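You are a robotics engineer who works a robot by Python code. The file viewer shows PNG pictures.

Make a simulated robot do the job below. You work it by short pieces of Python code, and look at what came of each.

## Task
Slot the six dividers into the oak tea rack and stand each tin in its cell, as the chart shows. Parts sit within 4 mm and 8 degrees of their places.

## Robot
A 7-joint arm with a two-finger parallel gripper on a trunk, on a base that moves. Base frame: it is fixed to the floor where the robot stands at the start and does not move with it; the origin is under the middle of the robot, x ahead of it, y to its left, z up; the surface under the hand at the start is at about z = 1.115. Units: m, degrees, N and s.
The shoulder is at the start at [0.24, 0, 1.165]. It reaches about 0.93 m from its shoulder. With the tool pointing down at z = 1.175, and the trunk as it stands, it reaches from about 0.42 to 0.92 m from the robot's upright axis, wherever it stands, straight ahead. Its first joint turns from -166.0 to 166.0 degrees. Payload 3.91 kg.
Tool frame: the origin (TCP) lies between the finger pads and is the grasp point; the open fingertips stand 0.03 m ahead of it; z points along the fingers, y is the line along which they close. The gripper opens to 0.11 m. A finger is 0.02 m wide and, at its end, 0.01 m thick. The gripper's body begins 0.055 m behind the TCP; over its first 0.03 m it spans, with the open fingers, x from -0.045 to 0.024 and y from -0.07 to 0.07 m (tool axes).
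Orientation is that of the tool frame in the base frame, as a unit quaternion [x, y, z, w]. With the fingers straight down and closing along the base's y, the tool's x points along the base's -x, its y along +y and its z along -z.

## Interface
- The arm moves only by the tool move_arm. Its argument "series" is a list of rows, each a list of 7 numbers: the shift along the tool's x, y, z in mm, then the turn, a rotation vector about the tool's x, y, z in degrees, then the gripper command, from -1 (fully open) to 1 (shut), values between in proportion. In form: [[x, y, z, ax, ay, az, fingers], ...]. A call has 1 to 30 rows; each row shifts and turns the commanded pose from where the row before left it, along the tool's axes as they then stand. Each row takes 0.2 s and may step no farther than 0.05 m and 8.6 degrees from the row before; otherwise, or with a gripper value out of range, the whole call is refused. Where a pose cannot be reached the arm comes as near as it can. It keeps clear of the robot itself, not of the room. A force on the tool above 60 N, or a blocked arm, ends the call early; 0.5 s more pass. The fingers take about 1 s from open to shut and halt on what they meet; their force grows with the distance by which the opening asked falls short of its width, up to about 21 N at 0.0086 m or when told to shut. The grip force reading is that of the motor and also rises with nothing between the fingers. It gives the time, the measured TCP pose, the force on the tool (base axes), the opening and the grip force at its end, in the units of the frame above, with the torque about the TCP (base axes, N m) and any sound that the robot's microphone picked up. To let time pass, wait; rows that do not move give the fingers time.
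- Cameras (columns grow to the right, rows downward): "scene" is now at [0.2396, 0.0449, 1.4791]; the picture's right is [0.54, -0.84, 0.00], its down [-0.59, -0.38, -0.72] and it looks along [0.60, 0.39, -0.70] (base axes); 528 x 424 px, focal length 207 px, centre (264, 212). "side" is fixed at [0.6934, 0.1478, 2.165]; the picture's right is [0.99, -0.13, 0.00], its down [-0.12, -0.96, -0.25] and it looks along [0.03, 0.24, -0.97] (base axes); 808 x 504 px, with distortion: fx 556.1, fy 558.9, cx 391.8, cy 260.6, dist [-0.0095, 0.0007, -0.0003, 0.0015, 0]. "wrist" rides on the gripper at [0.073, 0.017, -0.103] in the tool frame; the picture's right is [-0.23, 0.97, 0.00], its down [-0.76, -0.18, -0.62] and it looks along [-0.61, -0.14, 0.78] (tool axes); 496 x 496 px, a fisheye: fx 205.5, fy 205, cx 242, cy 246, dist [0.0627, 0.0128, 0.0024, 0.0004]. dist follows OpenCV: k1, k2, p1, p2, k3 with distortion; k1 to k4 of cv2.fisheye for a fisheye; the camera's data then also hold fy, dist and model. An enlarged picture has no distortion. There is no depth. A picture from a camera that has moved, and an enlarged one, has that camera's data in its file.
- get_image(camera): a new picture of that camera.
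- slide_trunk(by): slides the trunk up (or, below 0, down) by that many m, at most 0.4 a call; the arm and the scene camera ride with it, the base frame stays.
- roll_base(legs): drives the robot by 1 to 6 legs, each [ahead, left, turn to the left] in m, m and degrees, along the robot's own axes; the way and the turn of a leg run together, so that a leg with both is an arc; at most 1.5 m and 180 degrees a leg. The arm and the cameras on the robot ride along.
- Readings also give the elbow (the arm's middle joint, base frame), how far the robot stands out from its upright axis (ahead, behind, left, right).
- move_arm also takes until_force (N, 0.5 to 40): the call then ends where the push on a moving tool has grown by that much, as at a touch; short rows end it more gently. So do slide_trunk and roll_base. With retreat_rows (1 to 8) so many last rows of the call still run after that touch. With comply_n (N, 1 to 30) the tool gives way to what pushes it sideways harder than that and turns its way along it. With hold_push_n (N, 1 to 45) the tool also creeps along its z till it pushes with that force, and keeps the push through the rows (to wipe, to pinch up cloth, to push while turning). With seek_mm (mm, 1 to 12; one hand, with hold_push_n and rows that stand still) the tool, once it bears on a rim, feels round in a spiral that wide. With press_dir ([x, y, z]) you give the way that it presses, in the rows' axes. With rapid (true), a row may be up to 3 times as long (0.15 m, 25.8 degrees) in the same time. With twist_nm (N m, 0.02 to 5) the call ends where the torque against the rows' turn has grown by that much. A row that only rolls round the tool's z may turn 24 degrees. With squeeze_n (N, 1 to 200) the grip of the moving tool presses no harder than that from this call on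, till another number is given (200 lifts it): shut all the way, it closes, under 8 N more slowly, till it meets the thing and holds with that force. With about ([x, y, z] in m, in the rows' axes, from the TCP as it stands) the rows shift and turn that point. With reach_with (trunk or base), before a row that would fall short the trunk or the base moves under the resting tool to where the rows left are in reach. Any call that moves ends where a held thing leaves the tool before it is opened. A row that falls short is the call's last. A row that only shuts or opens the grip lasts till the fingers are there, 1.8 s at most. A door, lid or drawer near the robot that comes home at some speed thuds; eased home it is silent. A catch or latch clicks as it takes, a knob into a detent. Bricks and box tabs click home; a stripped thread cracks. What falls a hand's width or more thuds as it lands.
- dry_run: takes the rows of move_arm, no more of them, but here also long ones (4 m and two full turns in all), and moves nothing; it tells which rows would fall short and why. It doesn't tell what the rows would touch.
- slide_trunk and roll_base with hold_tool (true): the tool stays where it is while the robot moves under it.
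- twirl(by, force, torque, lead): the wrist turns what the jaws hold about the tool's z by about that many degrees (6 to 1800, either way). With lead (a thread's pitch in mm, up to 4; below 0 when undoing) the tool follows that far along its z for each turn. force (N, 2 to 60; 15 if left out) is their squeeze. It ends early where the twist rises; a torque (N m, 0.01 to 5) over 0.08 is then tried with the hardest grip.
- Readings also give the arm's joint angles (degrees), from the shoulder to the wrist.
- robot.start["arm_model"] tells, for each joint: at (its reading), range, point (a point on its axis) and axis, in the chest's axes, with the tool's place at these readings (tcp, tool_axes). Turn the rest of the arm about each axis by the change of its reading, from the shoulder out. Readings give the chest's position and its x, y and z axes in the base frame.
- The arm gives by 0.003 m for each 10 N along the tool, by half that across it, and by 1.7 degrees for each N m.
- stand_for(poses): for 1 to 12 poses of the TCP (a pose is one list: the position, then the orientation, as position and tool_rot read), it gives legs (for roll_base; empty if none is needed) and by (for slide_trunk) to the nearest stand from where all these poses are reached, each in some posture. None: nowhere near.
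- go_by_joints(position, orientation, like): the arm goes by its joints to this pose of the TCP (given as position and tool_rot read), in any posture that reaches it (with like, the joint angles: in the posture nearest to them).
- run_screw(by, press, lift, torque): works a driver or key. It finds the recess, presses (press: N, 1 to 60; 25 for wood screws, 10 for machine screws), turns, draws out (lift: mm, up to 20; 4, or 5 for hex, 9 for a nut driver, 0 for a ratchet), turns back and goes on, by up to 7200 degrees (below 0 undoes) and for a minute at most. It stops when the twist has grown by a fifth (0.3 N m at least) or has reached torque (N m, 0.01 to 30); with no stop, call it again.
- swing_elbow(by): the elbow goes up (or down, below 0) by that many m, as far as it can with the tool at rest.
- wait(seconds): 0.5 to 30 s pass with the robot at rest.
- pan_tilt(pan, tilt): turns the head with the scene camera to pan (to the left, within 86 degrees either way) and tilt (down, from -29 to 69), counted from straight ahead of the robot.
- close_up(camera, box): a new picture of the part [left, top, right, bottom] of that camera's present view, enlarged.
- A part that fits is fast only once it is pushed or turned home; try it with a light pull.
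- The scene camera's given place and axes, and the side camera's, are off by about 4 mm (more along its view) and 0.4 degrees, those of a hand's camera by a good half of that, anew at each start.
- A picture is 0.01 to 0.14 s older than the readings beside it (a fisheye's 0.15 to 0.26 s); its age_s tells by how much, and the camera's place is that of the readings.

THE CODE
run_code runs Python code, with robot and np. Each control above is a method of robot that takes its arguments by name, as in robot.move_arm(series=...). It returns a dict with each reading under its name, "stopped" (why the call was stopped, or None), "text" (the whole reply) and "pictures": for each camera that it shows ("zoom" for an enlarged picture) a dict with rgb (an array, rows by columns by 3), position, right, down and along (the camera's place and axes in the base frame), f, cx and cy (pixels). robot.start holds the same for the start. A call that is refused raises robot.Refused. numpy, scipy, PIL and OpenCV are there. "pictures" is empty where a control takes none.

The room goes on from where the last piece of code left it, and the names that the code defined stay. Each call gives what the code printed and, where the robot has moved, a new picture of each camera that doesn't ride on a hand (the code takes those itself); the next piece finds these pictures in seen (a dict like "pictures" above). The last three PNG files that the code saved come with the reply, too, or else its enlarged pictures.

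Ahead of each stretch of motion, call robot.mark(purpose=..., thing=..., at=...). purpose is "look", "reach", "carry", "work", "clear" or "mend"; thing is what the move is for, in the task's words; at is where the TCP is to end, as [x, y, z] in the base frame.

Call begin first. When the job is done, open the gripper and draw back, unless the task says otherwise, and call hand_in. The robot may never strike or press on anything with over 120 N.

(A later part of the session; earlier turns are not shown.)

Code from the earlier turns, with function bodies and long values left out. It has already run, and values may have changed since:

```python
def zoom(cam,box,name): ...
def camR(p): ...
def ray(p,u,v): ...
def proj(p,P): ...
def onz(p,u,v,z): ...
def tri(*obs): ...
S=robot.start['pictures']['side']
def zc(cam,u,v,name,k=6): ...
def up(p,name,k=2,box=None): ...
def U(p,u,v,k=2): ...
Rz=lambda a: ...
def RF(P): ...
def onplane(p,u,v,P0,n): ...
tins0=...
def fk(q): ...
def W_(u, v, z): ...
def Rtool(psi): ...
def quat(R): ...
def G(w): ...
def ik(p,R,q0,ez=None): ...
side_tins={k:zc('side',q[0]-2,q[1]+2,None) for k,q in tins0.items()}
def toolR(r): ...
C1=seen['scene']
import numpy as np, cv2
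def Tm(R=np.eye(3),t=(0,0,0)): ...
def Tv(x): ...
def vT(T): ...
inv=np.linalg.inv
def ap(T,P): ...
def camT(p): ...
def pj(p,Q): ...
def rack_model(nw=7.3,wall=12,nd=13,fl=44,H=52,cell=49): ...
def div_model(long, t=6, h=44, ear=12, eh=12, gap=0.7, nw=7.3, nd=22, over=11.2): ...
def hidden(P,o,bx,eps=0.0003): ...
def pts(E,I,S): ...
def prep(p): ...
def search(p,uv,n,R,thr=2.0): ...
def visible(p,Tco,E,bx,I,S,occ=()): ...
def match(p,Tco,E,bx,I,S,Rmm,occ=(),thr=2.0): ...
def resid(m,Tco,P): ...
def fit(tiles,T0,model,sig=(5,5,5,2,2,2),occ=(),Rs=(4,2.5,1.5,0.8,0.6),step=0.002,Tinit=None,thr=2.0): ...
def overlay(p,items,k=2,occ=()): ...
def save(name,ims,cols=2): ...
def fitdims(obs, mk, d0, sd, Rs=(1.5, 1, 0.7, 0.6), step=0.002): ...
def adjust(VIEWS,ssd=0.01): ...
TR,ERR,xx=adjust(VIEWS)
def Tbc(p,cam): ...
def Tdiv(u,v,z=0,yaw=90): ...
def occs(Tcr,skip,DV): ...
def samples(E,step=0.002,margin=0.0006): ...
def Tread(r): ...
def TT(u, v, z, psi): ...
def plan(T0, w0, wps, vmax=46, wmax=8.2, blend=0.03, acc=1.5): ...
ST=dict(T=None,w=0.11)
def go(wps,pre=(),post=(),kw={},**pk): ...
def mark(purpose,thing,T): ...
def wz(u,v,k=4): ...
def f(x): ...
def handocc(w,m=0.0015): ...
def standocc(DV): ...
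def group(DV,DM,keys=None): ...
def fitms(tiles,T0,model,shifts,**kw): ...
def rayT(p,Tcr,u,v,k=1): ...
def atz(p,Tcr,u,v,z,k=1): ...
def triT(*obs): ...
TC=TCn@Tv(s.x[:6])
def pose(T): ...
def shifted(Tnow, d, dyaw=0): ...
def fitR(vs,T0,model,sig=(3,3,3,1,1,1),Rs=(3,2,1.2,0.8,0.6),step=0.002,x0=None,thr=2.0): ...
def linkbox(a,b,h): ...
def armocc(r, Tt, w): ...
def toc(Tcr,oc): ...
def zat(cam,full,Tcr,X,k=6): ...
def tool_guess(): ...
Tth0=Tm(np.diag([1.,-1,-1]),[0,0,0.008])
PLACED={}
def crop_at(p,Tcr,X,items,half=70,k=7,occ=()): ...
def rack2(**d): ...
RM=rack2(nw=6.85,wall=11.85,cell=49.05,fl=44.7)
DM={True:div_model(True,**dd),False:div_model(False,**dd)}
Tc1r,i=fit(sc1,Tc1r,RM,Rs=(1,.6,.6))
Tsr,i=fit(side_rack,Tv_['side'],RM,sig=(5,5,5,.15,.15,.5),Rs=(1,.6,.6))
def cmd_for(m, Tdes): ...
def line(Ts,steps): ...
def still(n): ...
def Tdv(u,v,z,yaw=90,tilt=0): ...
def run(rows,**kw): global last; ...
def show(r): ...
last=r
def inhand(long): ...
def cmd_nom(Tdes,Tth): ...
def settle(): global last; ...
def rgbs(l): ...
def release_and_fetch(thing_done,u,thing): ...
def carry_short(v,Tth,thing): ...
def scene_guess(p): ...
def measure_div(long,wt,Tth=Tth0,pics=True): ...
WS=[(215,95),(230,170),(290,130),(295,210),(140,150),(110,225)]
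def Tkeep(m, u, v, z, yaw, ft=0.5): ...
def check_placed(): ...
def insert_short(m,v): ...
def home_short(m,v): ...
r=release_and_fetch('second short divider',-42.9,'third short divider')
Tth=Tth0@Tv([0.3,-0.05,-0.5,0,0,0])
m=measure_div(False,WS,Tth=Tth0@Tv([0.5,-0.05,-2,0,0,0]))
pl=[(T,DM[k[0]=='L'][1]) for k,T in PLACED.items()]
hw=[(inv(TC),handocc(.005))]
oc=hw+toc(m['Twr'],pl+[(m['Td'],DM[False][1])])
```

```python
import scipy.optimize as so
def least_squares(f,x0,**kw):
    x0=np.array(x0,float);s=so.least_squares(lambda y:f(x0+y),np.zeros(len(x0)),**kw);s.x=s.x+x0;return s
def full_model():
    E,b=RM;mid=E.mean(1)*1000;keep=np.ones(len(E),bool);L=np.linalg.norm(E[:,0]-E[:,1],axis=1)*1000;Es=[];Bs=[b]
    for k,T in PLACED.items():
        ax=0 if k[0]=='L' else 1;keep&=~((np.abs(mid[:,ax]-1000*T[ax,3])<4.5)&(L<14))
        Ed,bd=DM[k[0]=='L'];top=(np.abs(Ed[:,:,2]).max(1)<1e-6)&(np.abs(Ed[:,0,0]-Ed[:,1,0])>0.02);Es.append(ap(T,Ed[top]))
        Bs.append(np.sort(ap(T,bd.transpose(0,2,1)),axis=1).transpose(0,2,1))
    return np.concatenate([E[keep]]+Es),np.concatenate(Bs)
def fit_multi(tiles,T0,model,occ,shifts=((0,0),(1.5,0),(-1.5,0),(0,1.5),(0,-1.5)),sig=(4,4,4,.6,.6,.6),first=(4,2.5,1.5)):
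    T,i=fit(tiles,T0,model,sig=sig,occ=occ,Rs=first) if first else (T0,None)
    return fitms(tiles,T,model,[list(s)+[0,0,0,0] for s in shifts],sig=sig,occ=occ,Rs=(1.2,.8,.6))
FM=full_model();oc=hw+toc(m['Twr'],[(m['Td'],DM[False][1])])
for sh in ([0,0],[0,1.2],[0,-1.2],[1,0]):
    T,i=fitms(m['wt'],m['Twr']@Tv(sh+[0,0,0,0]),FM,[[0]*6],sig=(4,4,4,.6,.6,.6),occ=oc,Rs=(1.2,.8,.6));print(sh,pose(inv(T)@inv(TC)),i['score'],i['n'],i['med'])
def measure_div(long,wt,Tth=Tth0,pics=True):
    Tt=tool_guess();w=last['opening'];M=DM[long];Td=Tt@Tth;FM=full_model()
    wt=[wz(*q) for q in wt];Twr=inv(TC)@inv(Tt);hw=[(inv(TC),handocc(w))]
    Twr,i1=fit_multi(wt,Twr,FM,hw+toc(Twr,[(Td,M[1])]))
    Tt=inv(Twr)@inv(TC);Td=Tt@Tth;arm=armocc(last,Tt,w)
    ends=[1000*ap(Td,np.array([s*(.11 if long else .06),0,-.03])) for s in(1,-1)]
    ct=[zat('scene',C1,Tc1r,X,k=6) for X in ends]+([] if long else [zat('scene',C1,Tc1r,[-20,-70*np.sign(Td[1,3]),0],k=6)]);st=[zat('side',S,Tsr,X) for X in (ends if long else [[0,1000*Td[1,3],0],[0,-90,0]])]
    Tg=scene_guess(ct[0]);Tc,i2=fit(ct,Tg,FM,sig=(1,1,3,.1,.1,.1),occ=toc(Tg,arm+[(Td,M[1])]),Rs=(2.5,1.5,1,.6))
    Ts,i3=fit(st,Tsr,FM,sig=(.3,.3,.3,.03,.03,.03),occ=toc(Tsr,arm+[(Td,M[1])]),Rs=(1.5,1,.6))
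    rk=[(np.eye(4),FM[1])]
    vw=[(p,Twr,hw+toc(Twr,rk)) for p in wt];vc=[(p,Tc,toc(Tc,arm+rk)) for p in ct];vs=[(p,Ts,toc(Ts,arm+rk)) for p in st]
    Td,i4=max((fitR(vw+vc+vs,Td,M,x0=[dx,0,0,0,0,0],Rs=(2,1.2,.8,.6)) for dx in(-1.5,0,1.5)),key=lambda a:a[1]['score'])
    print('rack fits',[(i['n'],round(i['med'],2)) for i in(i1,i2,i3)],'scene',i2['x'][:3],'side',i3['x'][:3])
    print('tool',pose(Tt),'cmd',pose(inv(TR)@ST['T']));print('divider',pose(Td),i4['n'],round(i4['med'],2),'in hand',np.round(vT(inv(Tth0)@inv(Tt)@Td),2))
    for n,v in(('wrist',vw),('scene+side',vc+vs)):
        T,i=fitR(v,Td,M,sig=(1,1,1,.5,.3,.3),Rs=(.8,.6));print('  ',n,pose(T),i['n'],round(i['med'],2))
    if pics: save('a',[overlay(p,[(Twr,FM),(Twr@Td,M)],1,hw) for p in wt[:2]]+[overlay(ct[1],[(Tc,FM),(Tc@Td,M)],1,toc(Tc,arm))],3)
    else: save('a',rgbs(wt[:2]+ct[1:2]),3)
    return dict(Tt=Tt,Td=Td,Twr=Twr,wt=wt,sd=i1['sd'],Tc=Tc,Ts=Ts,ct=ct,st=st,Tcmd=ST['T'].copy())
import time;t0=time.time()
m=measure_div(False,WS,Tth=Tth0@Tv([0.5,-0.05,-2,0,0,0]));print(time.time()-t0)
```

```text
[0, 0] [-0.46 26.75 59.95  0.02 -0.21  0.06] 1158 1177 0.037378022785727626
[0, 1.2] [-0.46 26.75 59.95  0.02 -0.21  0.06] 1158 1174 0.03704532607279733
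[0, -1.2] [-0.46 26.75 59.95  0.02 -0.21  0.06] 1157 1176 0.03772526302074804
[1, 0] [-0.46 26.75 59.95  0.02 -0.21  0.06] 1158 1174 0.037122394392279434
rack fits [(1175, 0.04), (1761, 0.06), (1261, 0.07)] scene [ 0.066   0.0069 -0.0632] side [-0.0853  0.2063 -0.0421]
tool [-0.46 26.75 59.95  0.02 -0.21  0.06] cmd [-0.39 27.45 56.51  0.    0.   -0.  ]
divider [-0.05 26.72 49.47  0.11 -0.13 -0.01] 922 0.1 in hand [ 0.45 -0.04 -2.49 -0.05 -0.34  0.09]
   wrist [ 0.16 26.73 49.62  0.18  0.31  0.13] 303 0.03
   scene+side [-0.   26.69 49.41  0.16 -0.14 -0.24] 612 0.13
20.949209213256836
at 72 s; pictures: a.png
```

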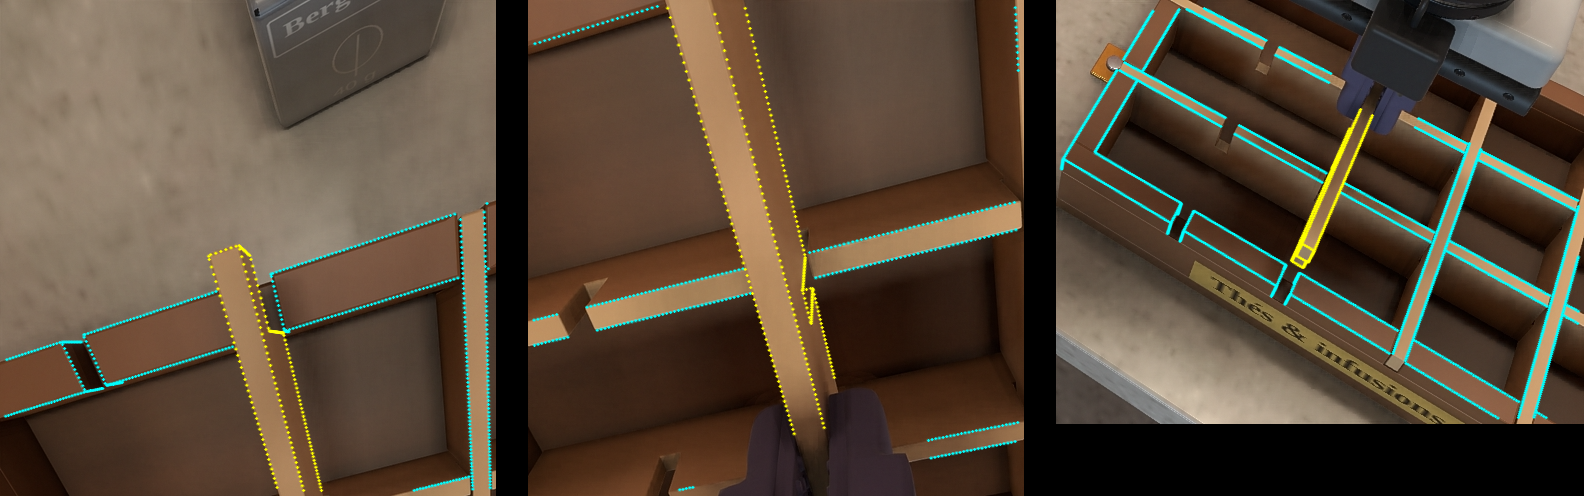

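```python
m,ok=insert_short(m,27.38);print(ok)
```

```text
t 73.8 tcp [ 0.63 27.52 36.04  0.07 -0.11  0.01] F [0.0, -0.7, -0.8] tq [-0.01, -0.03, -0.02] open 0.0047 grip 21.6 q [-69.1, 84.8, 96.3, 127.8, -82.1, -88.3, 121.0] 
t 74.3 tcp [ 0.49 27.35 36.24  0.07 -0.11  0.01] F [0.9, -0.2, 0.4] tq [-0.02, -0.02, -0.01] open 0.0047 grip 21.0 q [-69.1, 84.8, 96.3, 127.8, -82.2, -88.3, 121.0] 
    ['mean force: [-0.26, 0.26, -0.42]']
rack fits [(974, 0.04), (1500, 0.08), (1178, 0.07)] scene [ 0.124  -0.026  -0.1527] side [-0.0966  0.2013  0.0317]
tool [-0.34 27.81 36.7   0.02 -0.19  0.05] cmd [-0.59 28.08 32.54 -0.11 -0.06 -0.  ]
divider [ 0.05 27.78 26.3   0.1  -0.26  0.04] 856 0.08 in hand [ 0.42 -0.04 -2.4  -0.08 -0.45  0.08]
   wrist [ 0.18 27.78 26.47  0.13 -0.05  0.12] 286 0.05
   scene+side [ 0.06 27.74 26.19  0.1  -0.22 -0.14] 563 0.1
t 76.6 tcp [ 0.49 27.35 10.54  0.07 -0.11  0.01] F [-0.4, -0.2, -0.3] tq [0.01, 0.02, -0.01] open 0.0047 grip 21.3 q [-69.1, 82.9, 99.6, 127.1, -78.6, -86.7, 121.1] STOP: stopped in row 7: the force on the tool changed by as much as was asked; th
rack fits [(809, 0.04), (1510, 0.08), (1151, 0.07)] scene [ 0.2498  0.0039 -0.3588] side [-0.1041  0.2034  0.1589]
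tool [-0.65 27.4  10.44  0.02 -0.18  0.02] cmd [-0.84 27.7  10.54 -0.17 -0.11  0.  ]
divider [-0.42 27.31  0.27  0.08 -0.11  0.  ] 604 0.1 in hand [ 0.26 -0.1  -2.17 -0.02 -0.29  0.07]
   wrist [-0.25 27.59 -1.17  0.03 -0.08  0.26] 197 0.03
   scene+side [-0.49 27.29  0.45  0.14 -0.06 -0.17] 394 0.09
True
at 77 s; pictures: scene, side, a.png
```

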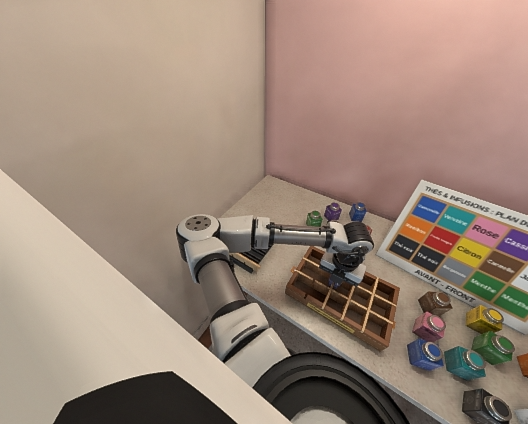

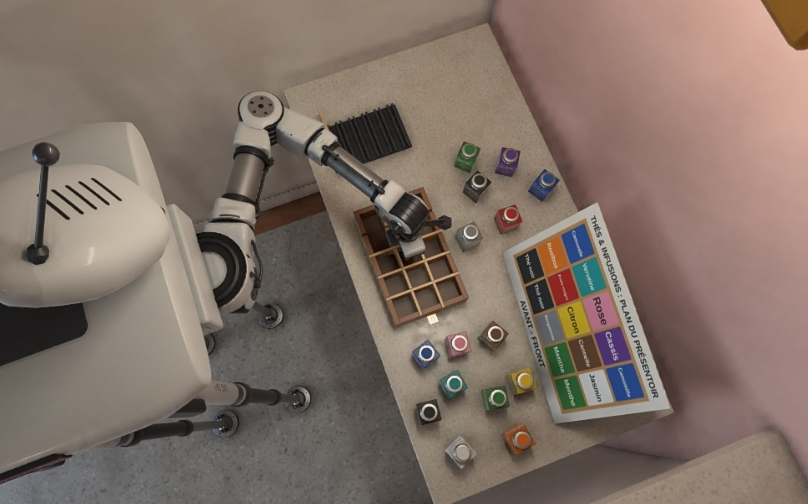

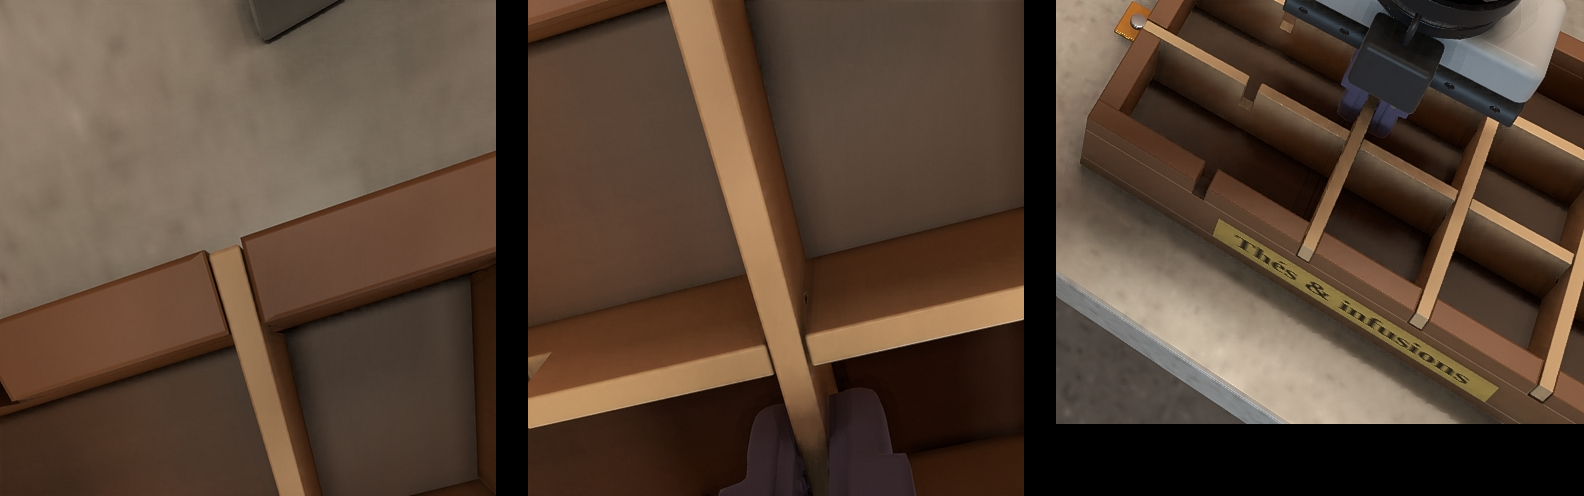

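```python
PLACED['S2']=Tdiv(-.4,27.3,0,0)
r=release_and_fetch('third short divider',-79.2,'fourth short divider')
assert 0.004<r['opening']<0.007
_=check_placed()
OFF=np.array([0.0,0.4,-2.5]);Tth=Tth0@Tv([0.4,-0.05,-2,0,0,0])
carry_short(82.4,Tth,'fourth short divider')
m=measure_div(False,WS,Tth=Tth)
```

```text
t 77.3 tcp [-1.79 27.27 11.44  0.07 -0.11  0.01] F [0.2, 0.1, -0.2] tq [-0.02, 0.0, 0.01] open 0.0239 grip 0.0 q [-69.1, 83.0, 99.5, 127.2, -78.8, -86.8, 121.1] 
    ['mean force: [-0.16, 0.63, -0.22]']
t 81.6 tcp [-79.87 344.13   4.04  90.09  -0.13  -0.39] F [0.2, -0.2, -0.2] tq [0.02, 0.0, 0.04] open 0.0049 grip 20.8 q [-106.2, 81.5, 96.8, 111.0, -80.0, -86.9, 84.2] 
L2 [27.39 -0.39 -0.1  90.1  -0.11 -0.  ] 1109 0.09
L1 [-27.58  -0.21  -0.19  90.1   -0.04   0.01] 1134 0.07
S4 [  0.33 -82.98  -0.51   0.09   0.04  -0.13] 379 0.06
S3 [ -0.15 -27.98  -0.34   0.03   0.12  -0.29] 577 0.07
S2 [-0.52 27.1  -0.06  0.08  0.02 -0.04] 652 0.15
t 85.2 tcp [-0.59 79.87 55.34 -0.17  0.13  0.1 ] F [-0.5, 0.0, -0.4] tq [0.02, -0.02, 0.02] open 0.0049 grip 20.7 q [-76.4, 86.3, 93.1, 126.9, -85.0, -89.8, 129.5] 
t 85.7 tcp [-0.69 79.89 55.54 -0.05  0.13  0.1 ] F [0.4, -0.1, -1.2] tq [-0.02, -0.02, 0.02] open 0.0049 grip 20.9 q [-76.5, 86.3, 93.1, 126.9, -85.0, -89.8, 129.4] 
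    ['mean force: [-0.17, 0.05, -0.39]']
rack fits [(910, 0.04), (1659, 0.07), (1272, 0.05)] scene [ 0.0613  0.0563 -0.1479] side [-0.1322  0.241  -0.1841]
tool [-0.71 81.08 57.37  0.09 -0.    0.29] cmd [-0.61 82.85 57.01 -0.    0.   -0.  ]
divider [-0.54 81.14 47.48  0.14 -0.45 -0.1 ] 689 0.06 in hand [ 0.16  0.01 -1.88 -0.2  -0.45  0.06]
   wrist [-0.35 81.1  47.5   0.22 -0.14 -0.1 ] 300 0.03
   scene+side [-0.65 81.12 47.7   0.12 -0.54 -0.04] 389 0.07
at 86 s; pictures: scene, side, a.png
```

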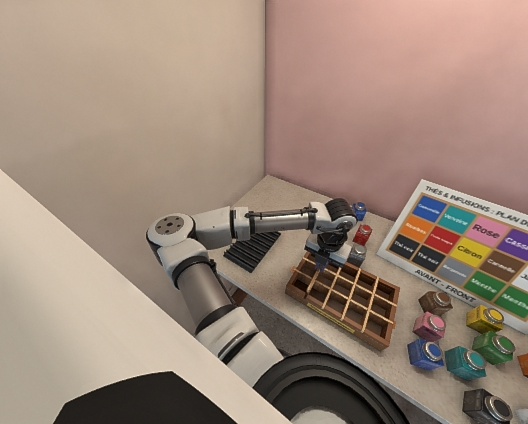

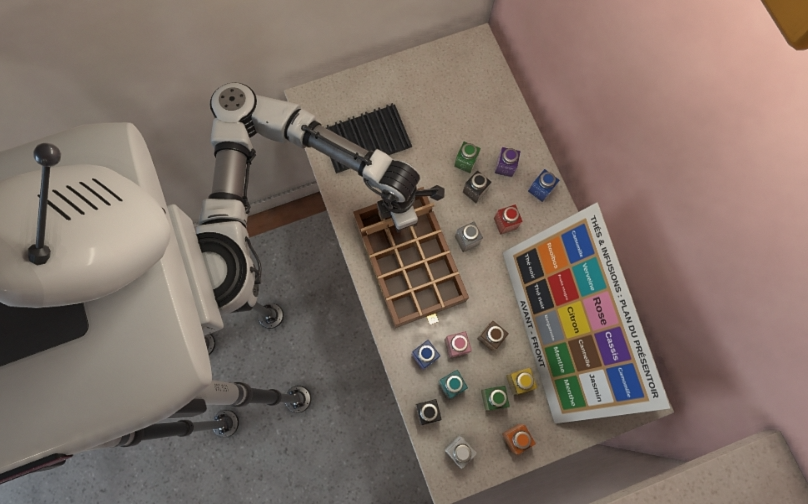

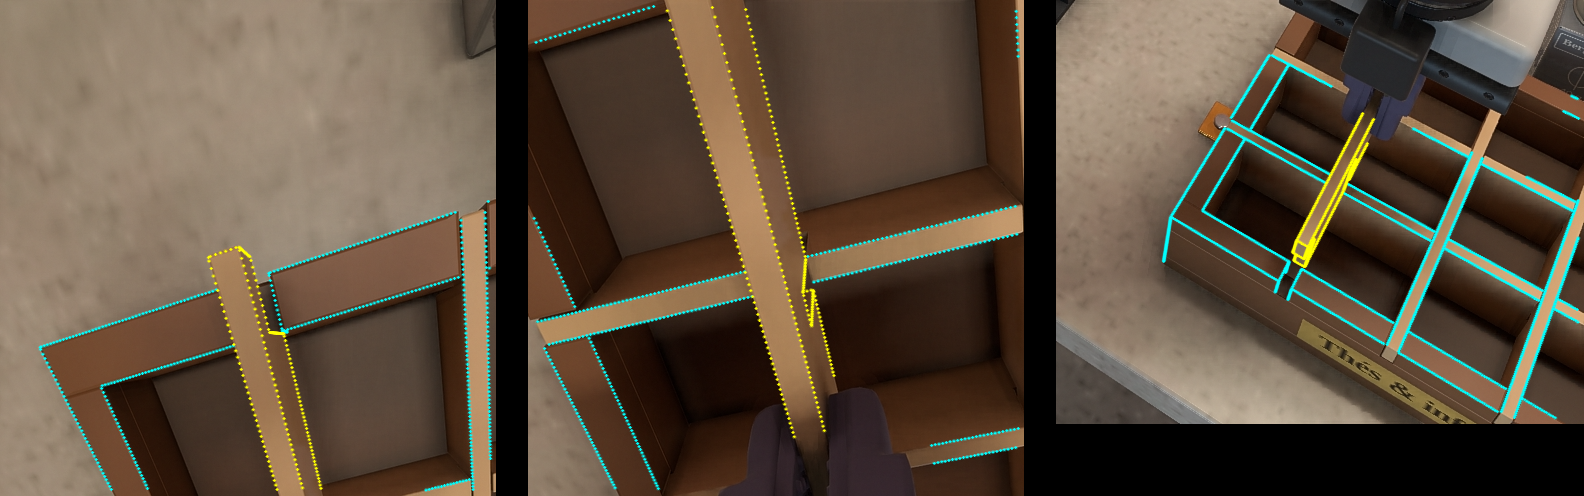

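```python
m,ok=insert_short(m,82.35);print(ok)
```

```text
t 87.5 tcp [-0.34 82.69 34.04  0.07 -0.14 -0.21] F [0.6, 0.1, 0.2] tq [-0.02, 0.02, 0.02] open 0.0049 grip 20.8 q [-76.7, 84.6, 95.8, 126.1, -82.6, -88.6, 130.2] 
t 88.0 tcp [-0.34 82.69 34.14  0.07 -0.14 -0.21] F [0.7, 0.2, -0.2] tq [0.01, -0.01, 0.0] open 0.0049 grip 21.2 q [-76.7, 84.6, 95.8, 126.1, -82.6, -88.6, 130.2] 
    ['mean force: [0.66, -0.02, 0.09]']
rack fits [(722, 0.04), (1558, 0.07), (1229, 0.07)] scene [-0.0213  0.0454 -0.0972] side [-0.1252  0.2032 -0.1904]
tool [-0.71 83.11 36.14  0.12 -0.34  0.02] cmd [-0.37 83.95 35.02 -0.15 -0.23 -0.05]
divider [-0.5  83.15 25.98  0.23  0.16  0.2 ] 679 0.06 in hand [ 0.27  0.04 -2.16 -0.22 -0.18  0.11]
   wrist [-0.23 83.1  26.09  0.35  0.7   0.21] 295 0.04
   scene+side [-0.53 83.13 25.93  0.19  0.09  0.2 ] 386 0.09
t 89.8 tcp [ 0.1  82.38  8.74  0.07 -0.37 -0.19] F [1.0, -0.7, 5.5] tq [0.02, -0.01, -0.02] open 0.0049 grip 21.0 q [-76.5, 82.6, 99.1, 125.2, -79.1, -87.0, 130.4] 
rack fits [(637, 0.04), (1575, 0.08), (1207, 0.07)] scene [ 0.2935  0.096  -0.2984] side [-0.1283  0.2233 -0.1837]
tool [-0.57 82.31  9.97  0.12 -0.4  -0.04] cmd [-0.07 83.16  6.05 -0.35 -0.19 -0.01]
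divider [-0.4  82.38 -0.73  0.19  0.15  0.25] 453 0.05 in hand [ 0.25  0.08 -2.71 -0.22 -0.26  0.07]
   wrist [-0.46 82.48 -1.22  0.15 -0.01  0.32] 196 0.03
   scene+side [-0.46 82.33 -0.65  0.2   0.24  0.13] 258 0.09
True
at 90 s; pictures: scene, side, a.png
```

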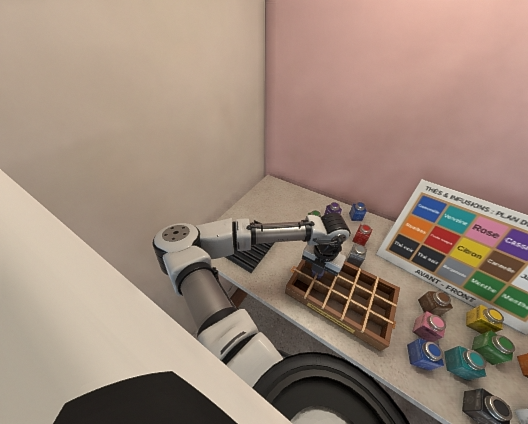

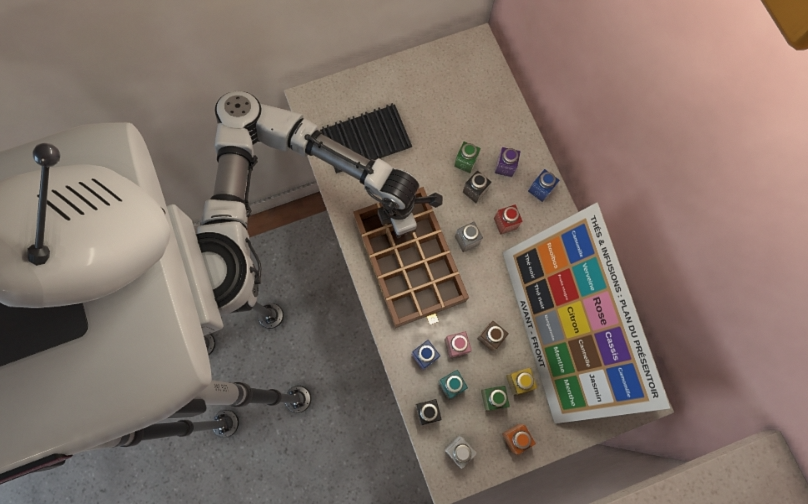

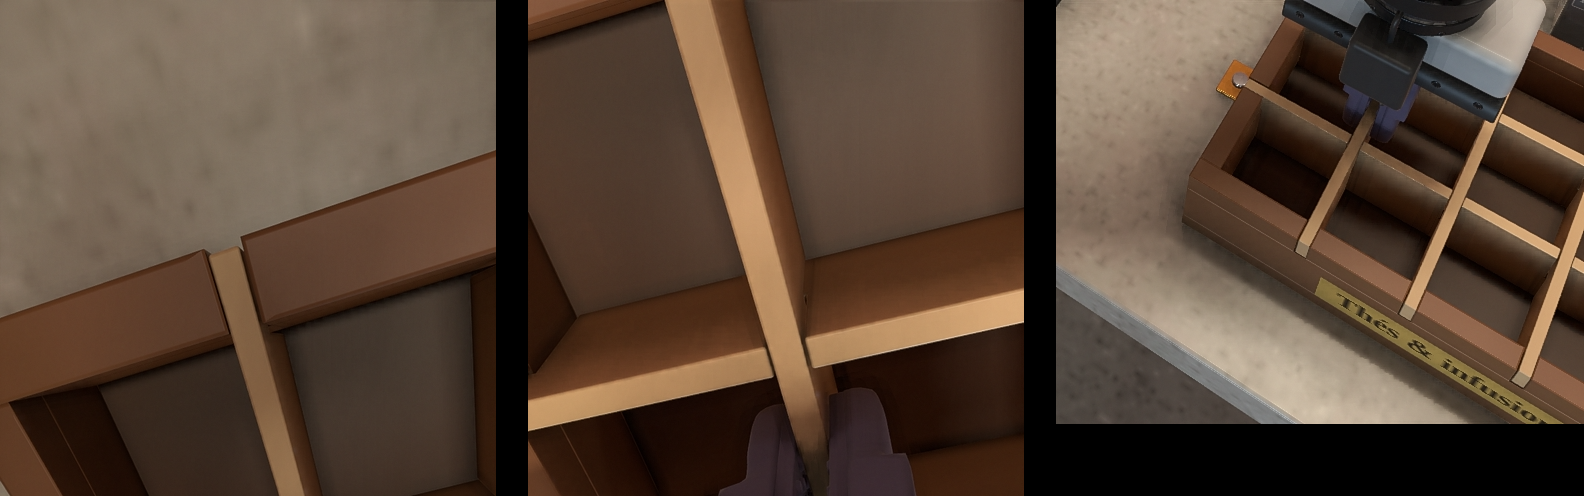

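```python
PLACED['S1']=Tdiv(-.4,82.35,-.3,0.1)
Tc_now=m['Tc']
q=[zat('scene',C1,Tc_now,X) for X in ([0,-235,-10],[90,-370,-10],[200,0,-10])]
up(q[0],'a',3);up(q[2],'b',3)
save('c',[cv2.resize(side_tins[k]['rgb'][100:400,250:550],None,fx=2,fy=2,interpolation=cv2.INTER_CUBIC) for k in('pink','blue2','grey','red','brown','white')],3)
```

```text
at 90 s; pictures: a.png, b.png, c.png
```

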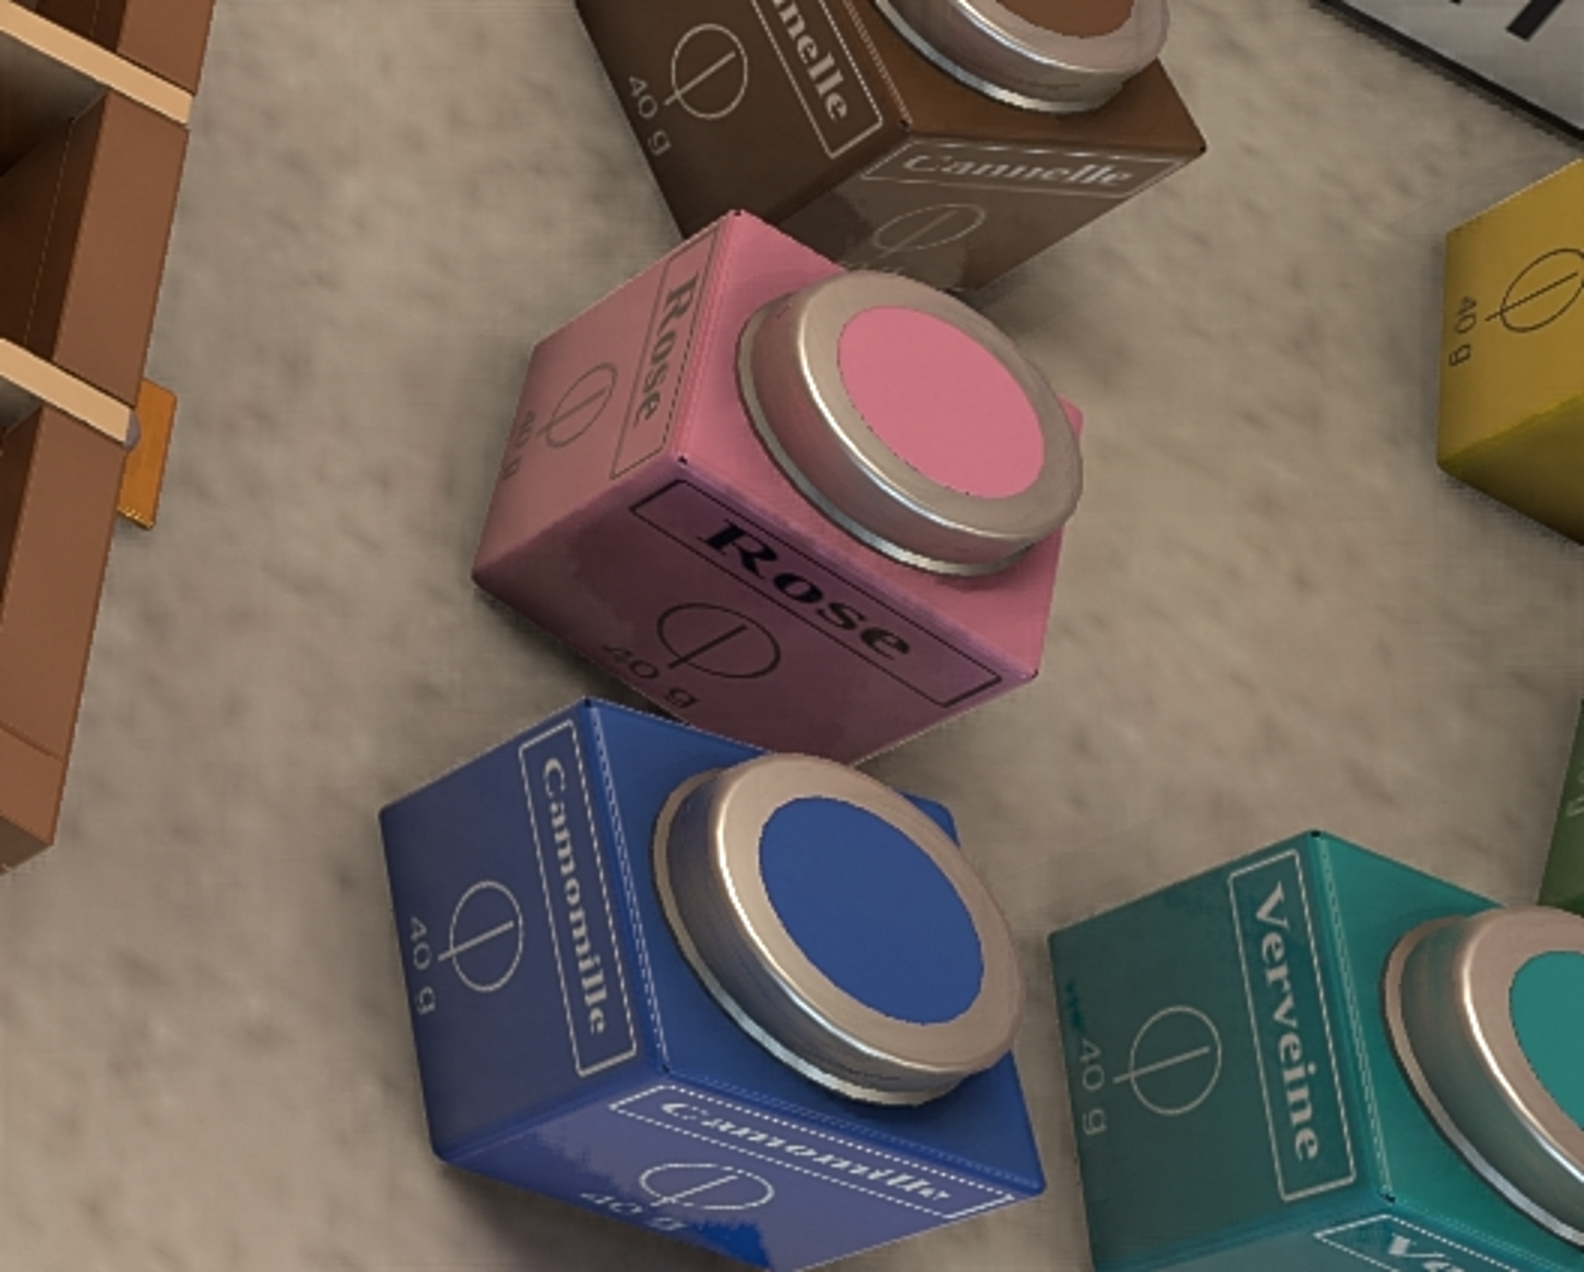

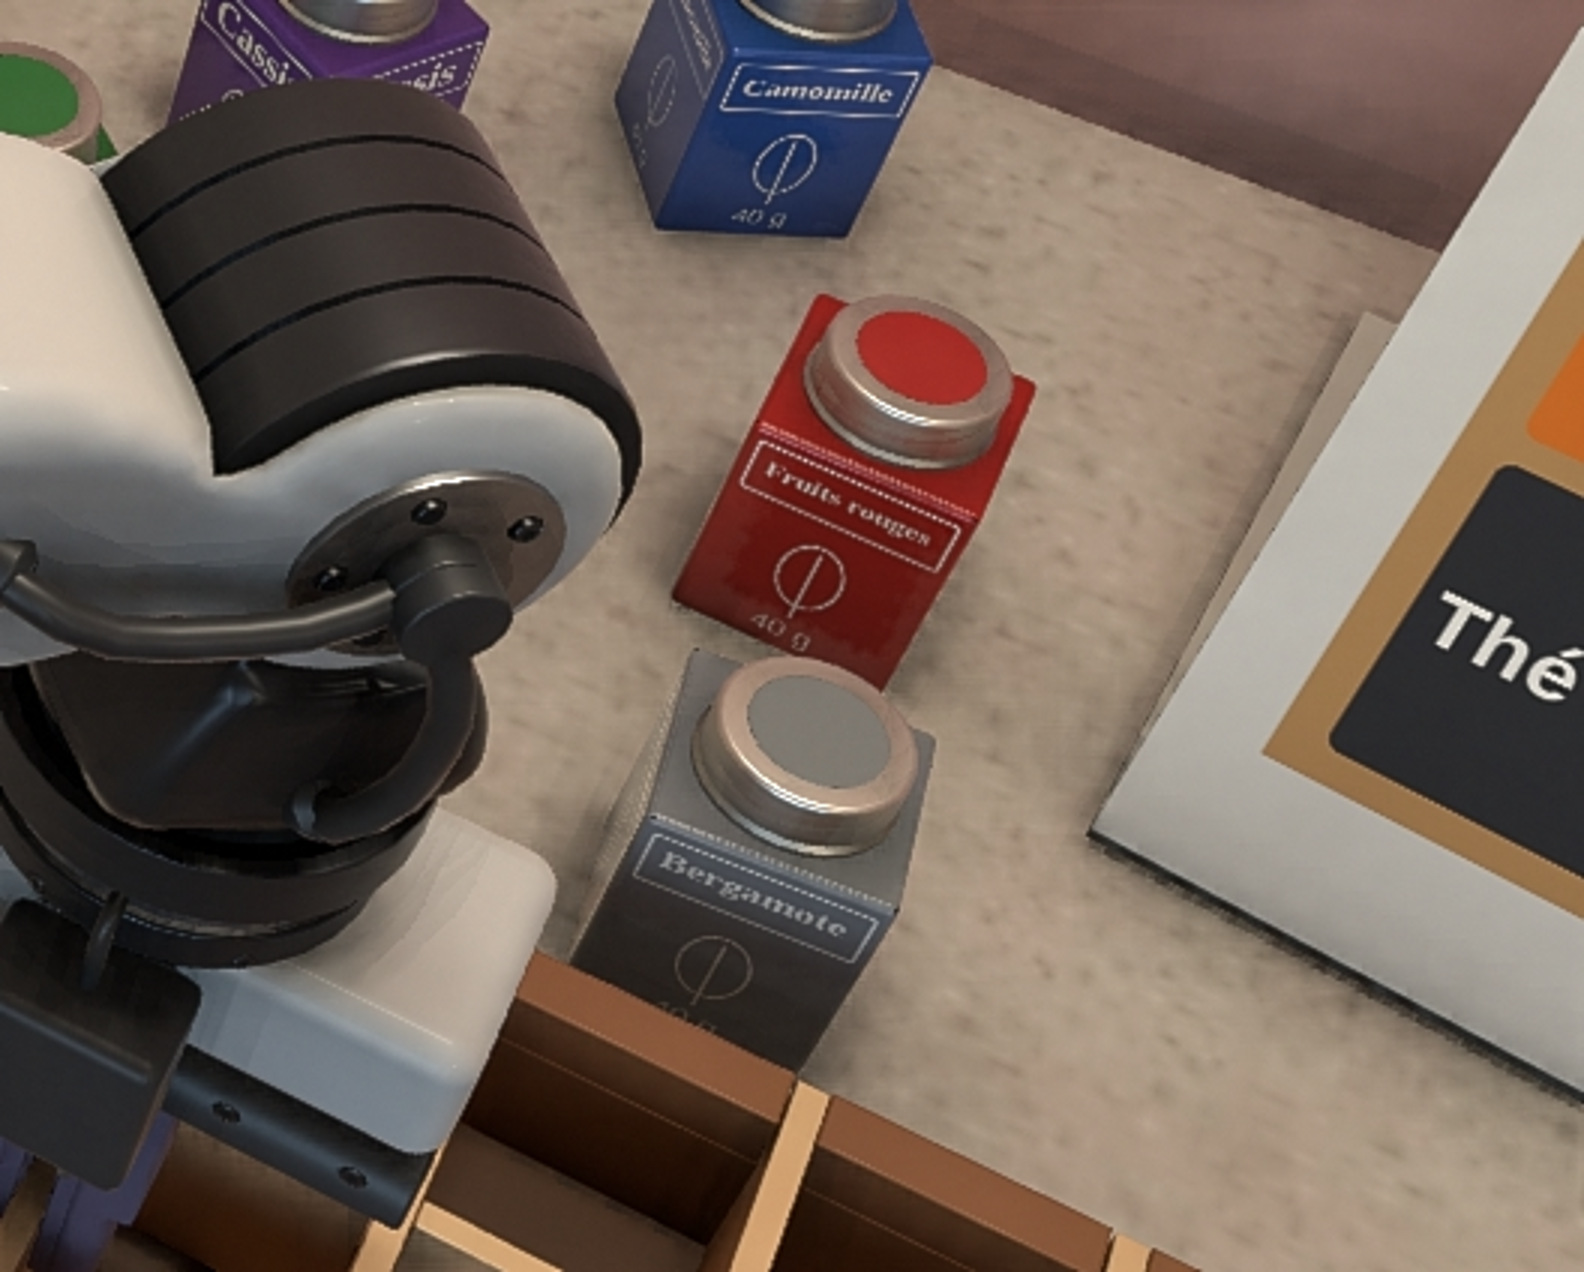

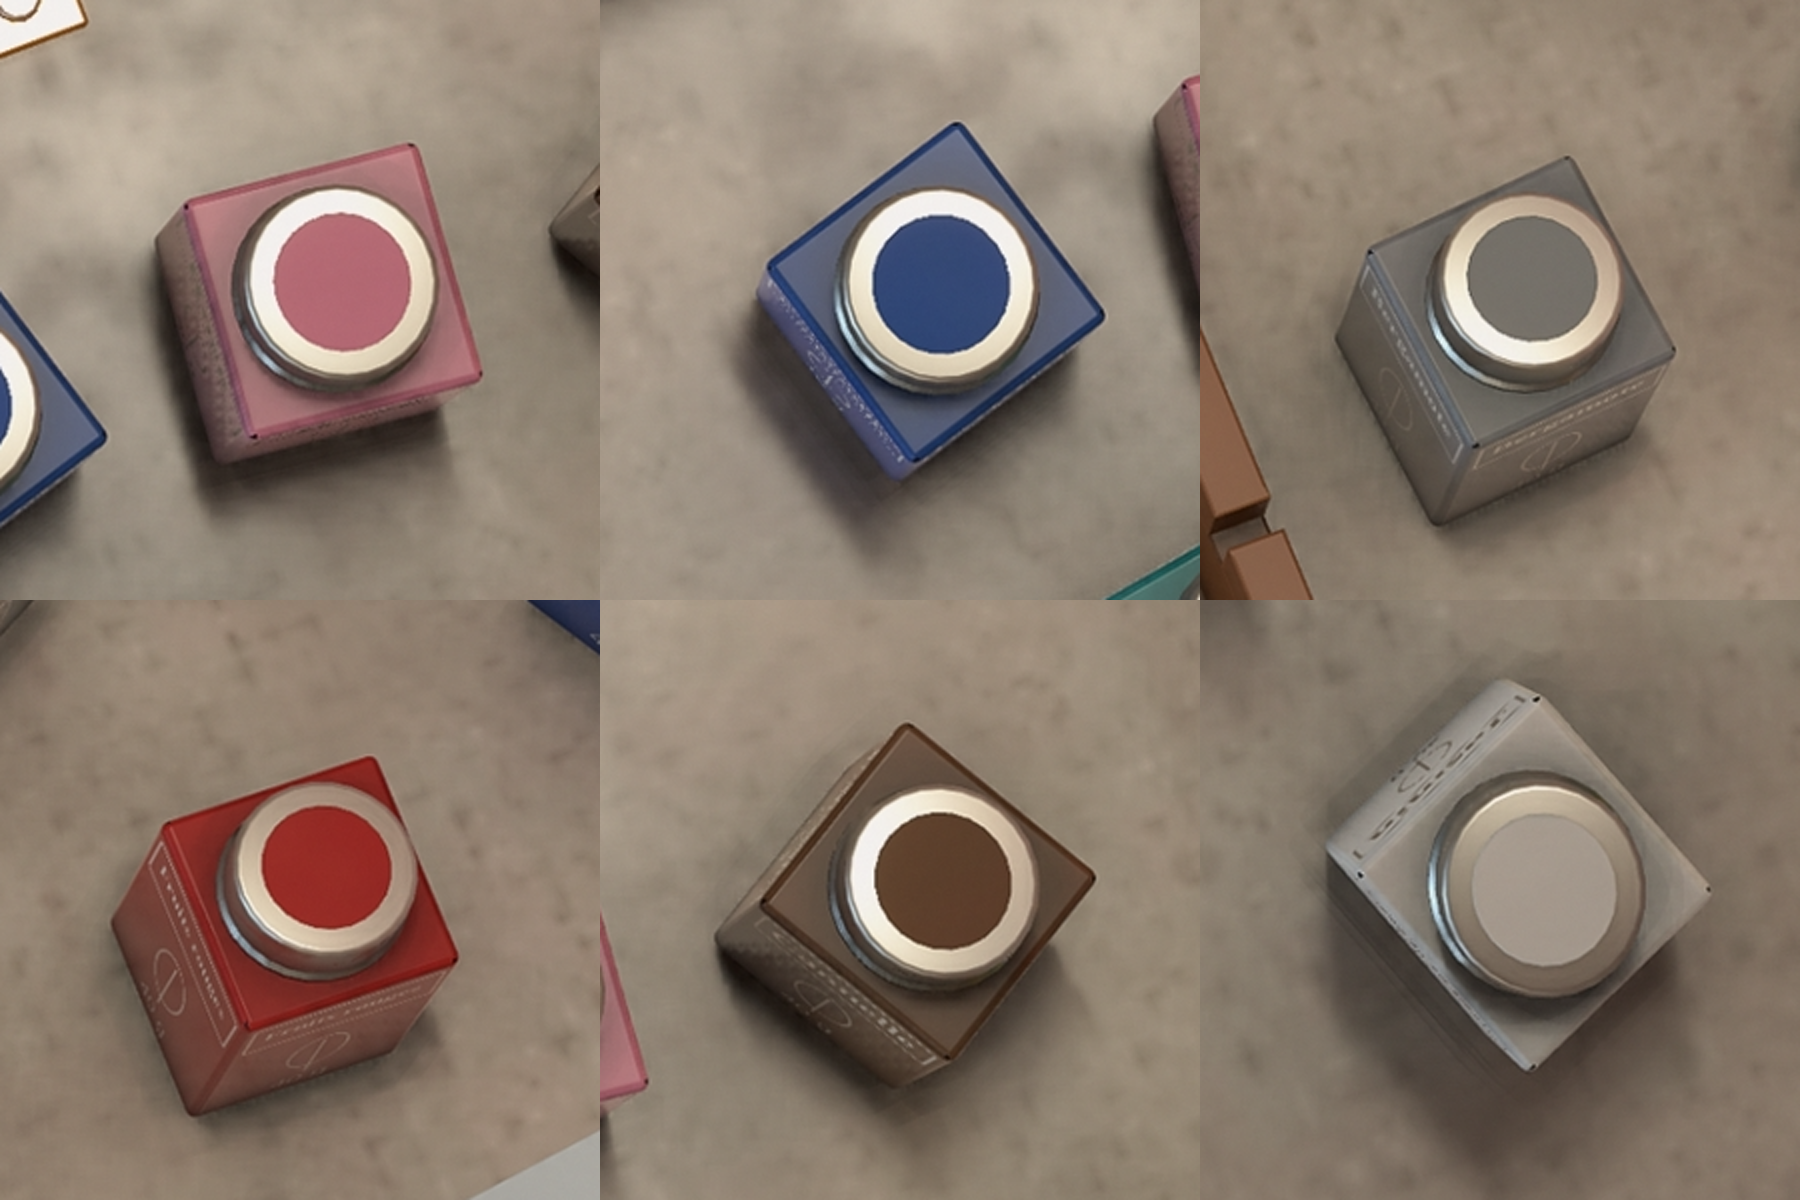

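```python
def sd_(k,u,v): return (side_tins[k],Tsr,(u+.5)/2-.5+250,(v+.5)/2-.5+100,1)
for n,a,b in [('BL',(412,144),(737,212)),('FL',(186,207),(683,460)),('FR',(254,437),(1035,675)),('disc',(342,281),(940,402)),('foot',(156,243),(473,578))]:
    print(n,*triT(sd_('pink',*a),(q[0],Tc_now,*b,3)))
print('grey disc',*triT(sd_('grey',332,277),(q[2],Tc_now,819,731,3)));print('red disc',*triT(sd_('red',326,267),(q[2],Tc_now,921,357,3)))
print('red foot',*triT(sd_('red',111,322),(q[2],Tc_now,673,598,3)))
z=20
print('disc d',np.linalg.norm(atz(*sd_('pink',274,281)[:4],z)-atz(*sd_('pink',410,281)[:4],z)),'lid d',np.linalg.norm(atz(*sd_('white',240,290)[:4],z)-atz(*sd_('white',445,290)[:4],z)))
```

```text
BL [  52.9688 -216.699     6.0922] [0.07, 0.07]
FL [   8.5031 -212.7233    6.3398] [0.1, 0.1]
FR [   4.4569 -256.9924    5.7846] [0.1, 0.1]
disc [  28.5284 -236.8297   20.7774] [0.08, 0.08]
foot [   8.5993 -212.3653  -53.2745] [0.81, 0.81]
grey disc [151.5473  -5.5657  21.3106] [0.0, 0.0]
red disc [258.7278   1.8064  21.1988] [0.36, 0.36]
red foot [236.4371  24.5535 -52.3562] [0.48, 0.48]
disc d 25.308451115045365 lid d 36.42232865792833
at 90 s; pictures: none, as the robot has not moved
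```

```python
def tin_model(a=44.7,hb=59.5,H=74.0,rd=12.7,z0=0.4,rl=18.3):
    h=a/2;c=[(h,h),(-h,h),(-h,-h),(h,-h)];nr=[(0,1,0),(-1,0,0),(0,-1,0),(1,0,0)];E=[];N=[]
    for i in range(4):
        p,q=c[i],c[(i+1)%4]
        E+=[((*p,hb),(*q,hb)),((*p,z0),(*q,z0)),((*p,z0),(*p,hb))];N+=[(nr[i],(0,0,1)),(nr[i],(0,0,-1)),(nr[i],nr[i-1])]
    t=np.linspace(0,2*np.pi,37)
    for i in range(36): E.append(((rd*np.cos(t[i]),rd*np.sin(t[i]),H),(rd*np.cos(t[i+1]),rd*np.sin(t[i+1]),H)));N.append(((0,0,1),(0,0,-1)))
    R=rl+.8;b=[((-h,h),(-h,h),(z0,hb))]+[((-R*np.cos(x),R*np.cos(x)),(-R*np.sin(x),R*np.sin(x)),(hb,H-.3)) for x in np.radians([15,30,45,60,75])]
    return np.array(E,float)/1000,np.array(b,float)/1000,np.array(N,float)
TM=tin_model();TBOX=np.array([[(-23.5,23.5),(-23.5,23.5),(0,61)],[(-19,19),(-12,12),(60,75)],[(-12,12),(-19,19),(60,75)],[(-16,16),(-16,16),(60,75)]])/1000
def tin_matches(vs,T,M,R,IS):
    E,bx,N=M;I,S=IS;out=[]
    for p,Tcr,oc in vs:
        Tco=Tcr@T;o=inv(Tco)[:3,3];d=o-E.mean(1);sil=((N[:,0]*d).sum(1)*(N[:,1]*d).sum(1))<0
        sel=np.where(sil[I])[0];mm=match(p,Tco,E,bx,I[sel],S[sel],R,oc)
        if mm: mm['idx']=sel[mm['idx']];out.append((mm,Tcr))
    return out
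def fit_tin(vs,T0,sig=(3,3,.5,.2,.2,3),Rs=(3,2,1.2,.8),x0=None,M=None):
    M=M or TM;IS=samples(M[0],0.002,0.002);P=pts(M[0],*IS);sig=np.array(sig,float);x=np.zeros(6) if x0 is None else np.array(x0,float)
    for R in Rs:
        ms=tin_matches(vs,T0@Tv(x),M,R,IS)
        f=lambda x:np.concatenate([resid(m,Tcr@T0@Tv(x),P)/max(0.6,0.25*R*m['sc']) for m,Tcr in ms]+[np.tile(x/sig,4)])
        s=least_squares(f,x,loss='cauchy',x_scale=np.minimum(sig,1));x=s.x
    r=np.concatenate([resid(m,Tcr@T0@Tv(x),P)/m['w']/m['sc'] for m,Tcr in ms])
    return T0@Tv(x),dict(x=x,n=len(r),med=float(np.median(np.abs(r))),score=float((np.concatenate([m['w'] for m,_ in ms])*(np.abs(r)<.45)).sum()),sd=np.sqrt(np.diag(np.linalg.pinv(s.jac.T@s.jac))))
def Ttin(u,v,yaw,z=-53): return Tm(Rz(np.radians(yaw)),np.array([u,v,z])/1000)
TIN={}
for k,qq in tins0.items():
    d=np.array([(qq[0]+.5-S['cx'])/S['f'],(qq[1]+.5-S['cy'])/S['fy'],1]);Ti=inv(Tsr);d=Ti[:3,:3]@d;X=1000*(Ti[:3,3]+d*(0.021-Ti[2,3])/d[2]);TIN[k]=Ttin(X[0],X[1],0)
for k in TIN:
    vs=[(side_tins[k],Tsr,[])]
    best=max((fit_tin(vs,TIN[k]@Tv([0,0,0,0,0,y]),sig=(4,4,.2,.05,.05,8),Rs=(4,2.5,1.2)) for y in range(-40,50,10)),key=lambda a:a[1]['score'])
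    T,i=fit_tin(vs,best[0],sig=(4,4,.2,.05,.05,8),Rs=(1.2,.8));TIN[k]=T;print(k,pose(T),i['n'],round(i['med'],2),round(i['score']))
def tov(p,Tcr,T,k=2,half=110):
    return crop_at(p,Tcr,1000*ap(T,np.array([0,0,.045])),[(Tcr@T,TM[:2])],half=half,k=k)
save('a',[tov(side_tins[k],Tsr,TIN[k],2,95) for k in TIN],5)
```

```text
green1 [228.08 188.73 -52.94 -45.64  -0.01  -0.02] 249 0.14 213
purple [317.91 141.02 -52.94 -33.96  -0.01  -0.03] 245 0.14 213
black1 [220.16 106.73 -52.95  26.74  -0.02  -0.02] 248 0.11 225
blue1 [377.07  51.99 -52.94  28.87   0.12  -0.25] 249 0.15 215
red [257.51  -3.34 -53.    15.84  -0.    -0.  ] 116 0.28 73
grey [151.51  -5.63 -52.9    4.61  -0.    -0.02] 258 0.15 243
blue2 [ -49.43 -231.72  -52.96   14.02    0.05   -0.04] 248 0.08 228
pink [  28.41 -236.8   -52.94   -9.37    0.04   -0.03] 241 0.13 212
brown [ 112.1  -246.69  -52.94   31.95    0.03    0.02] 256 0.1 224
teal [ -15.72 -315.56  -52.96   11.09   -0.01    0.18] 249 0.09 232
yellow [ 133.34 -364.45  -52.95   -1.88    0.01    0.25] 258 0.09 234
green2 [  62.71 -377.07  -52.94   -9.01    0.02    0.02] 255 0.11 233
black2 [ -90.2  -352.    -52.94   -5.07   -0.01    0.01] 258 0.11 227
white [ -54.07 -456.53  -52.95   18.29   -0.     -0.02] 237 0.13 202
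orange [  76.97 -476.03  -52.9     8.83    0.     -0.01] 249 0.15 200
at 90 s; pictures: a.png
```

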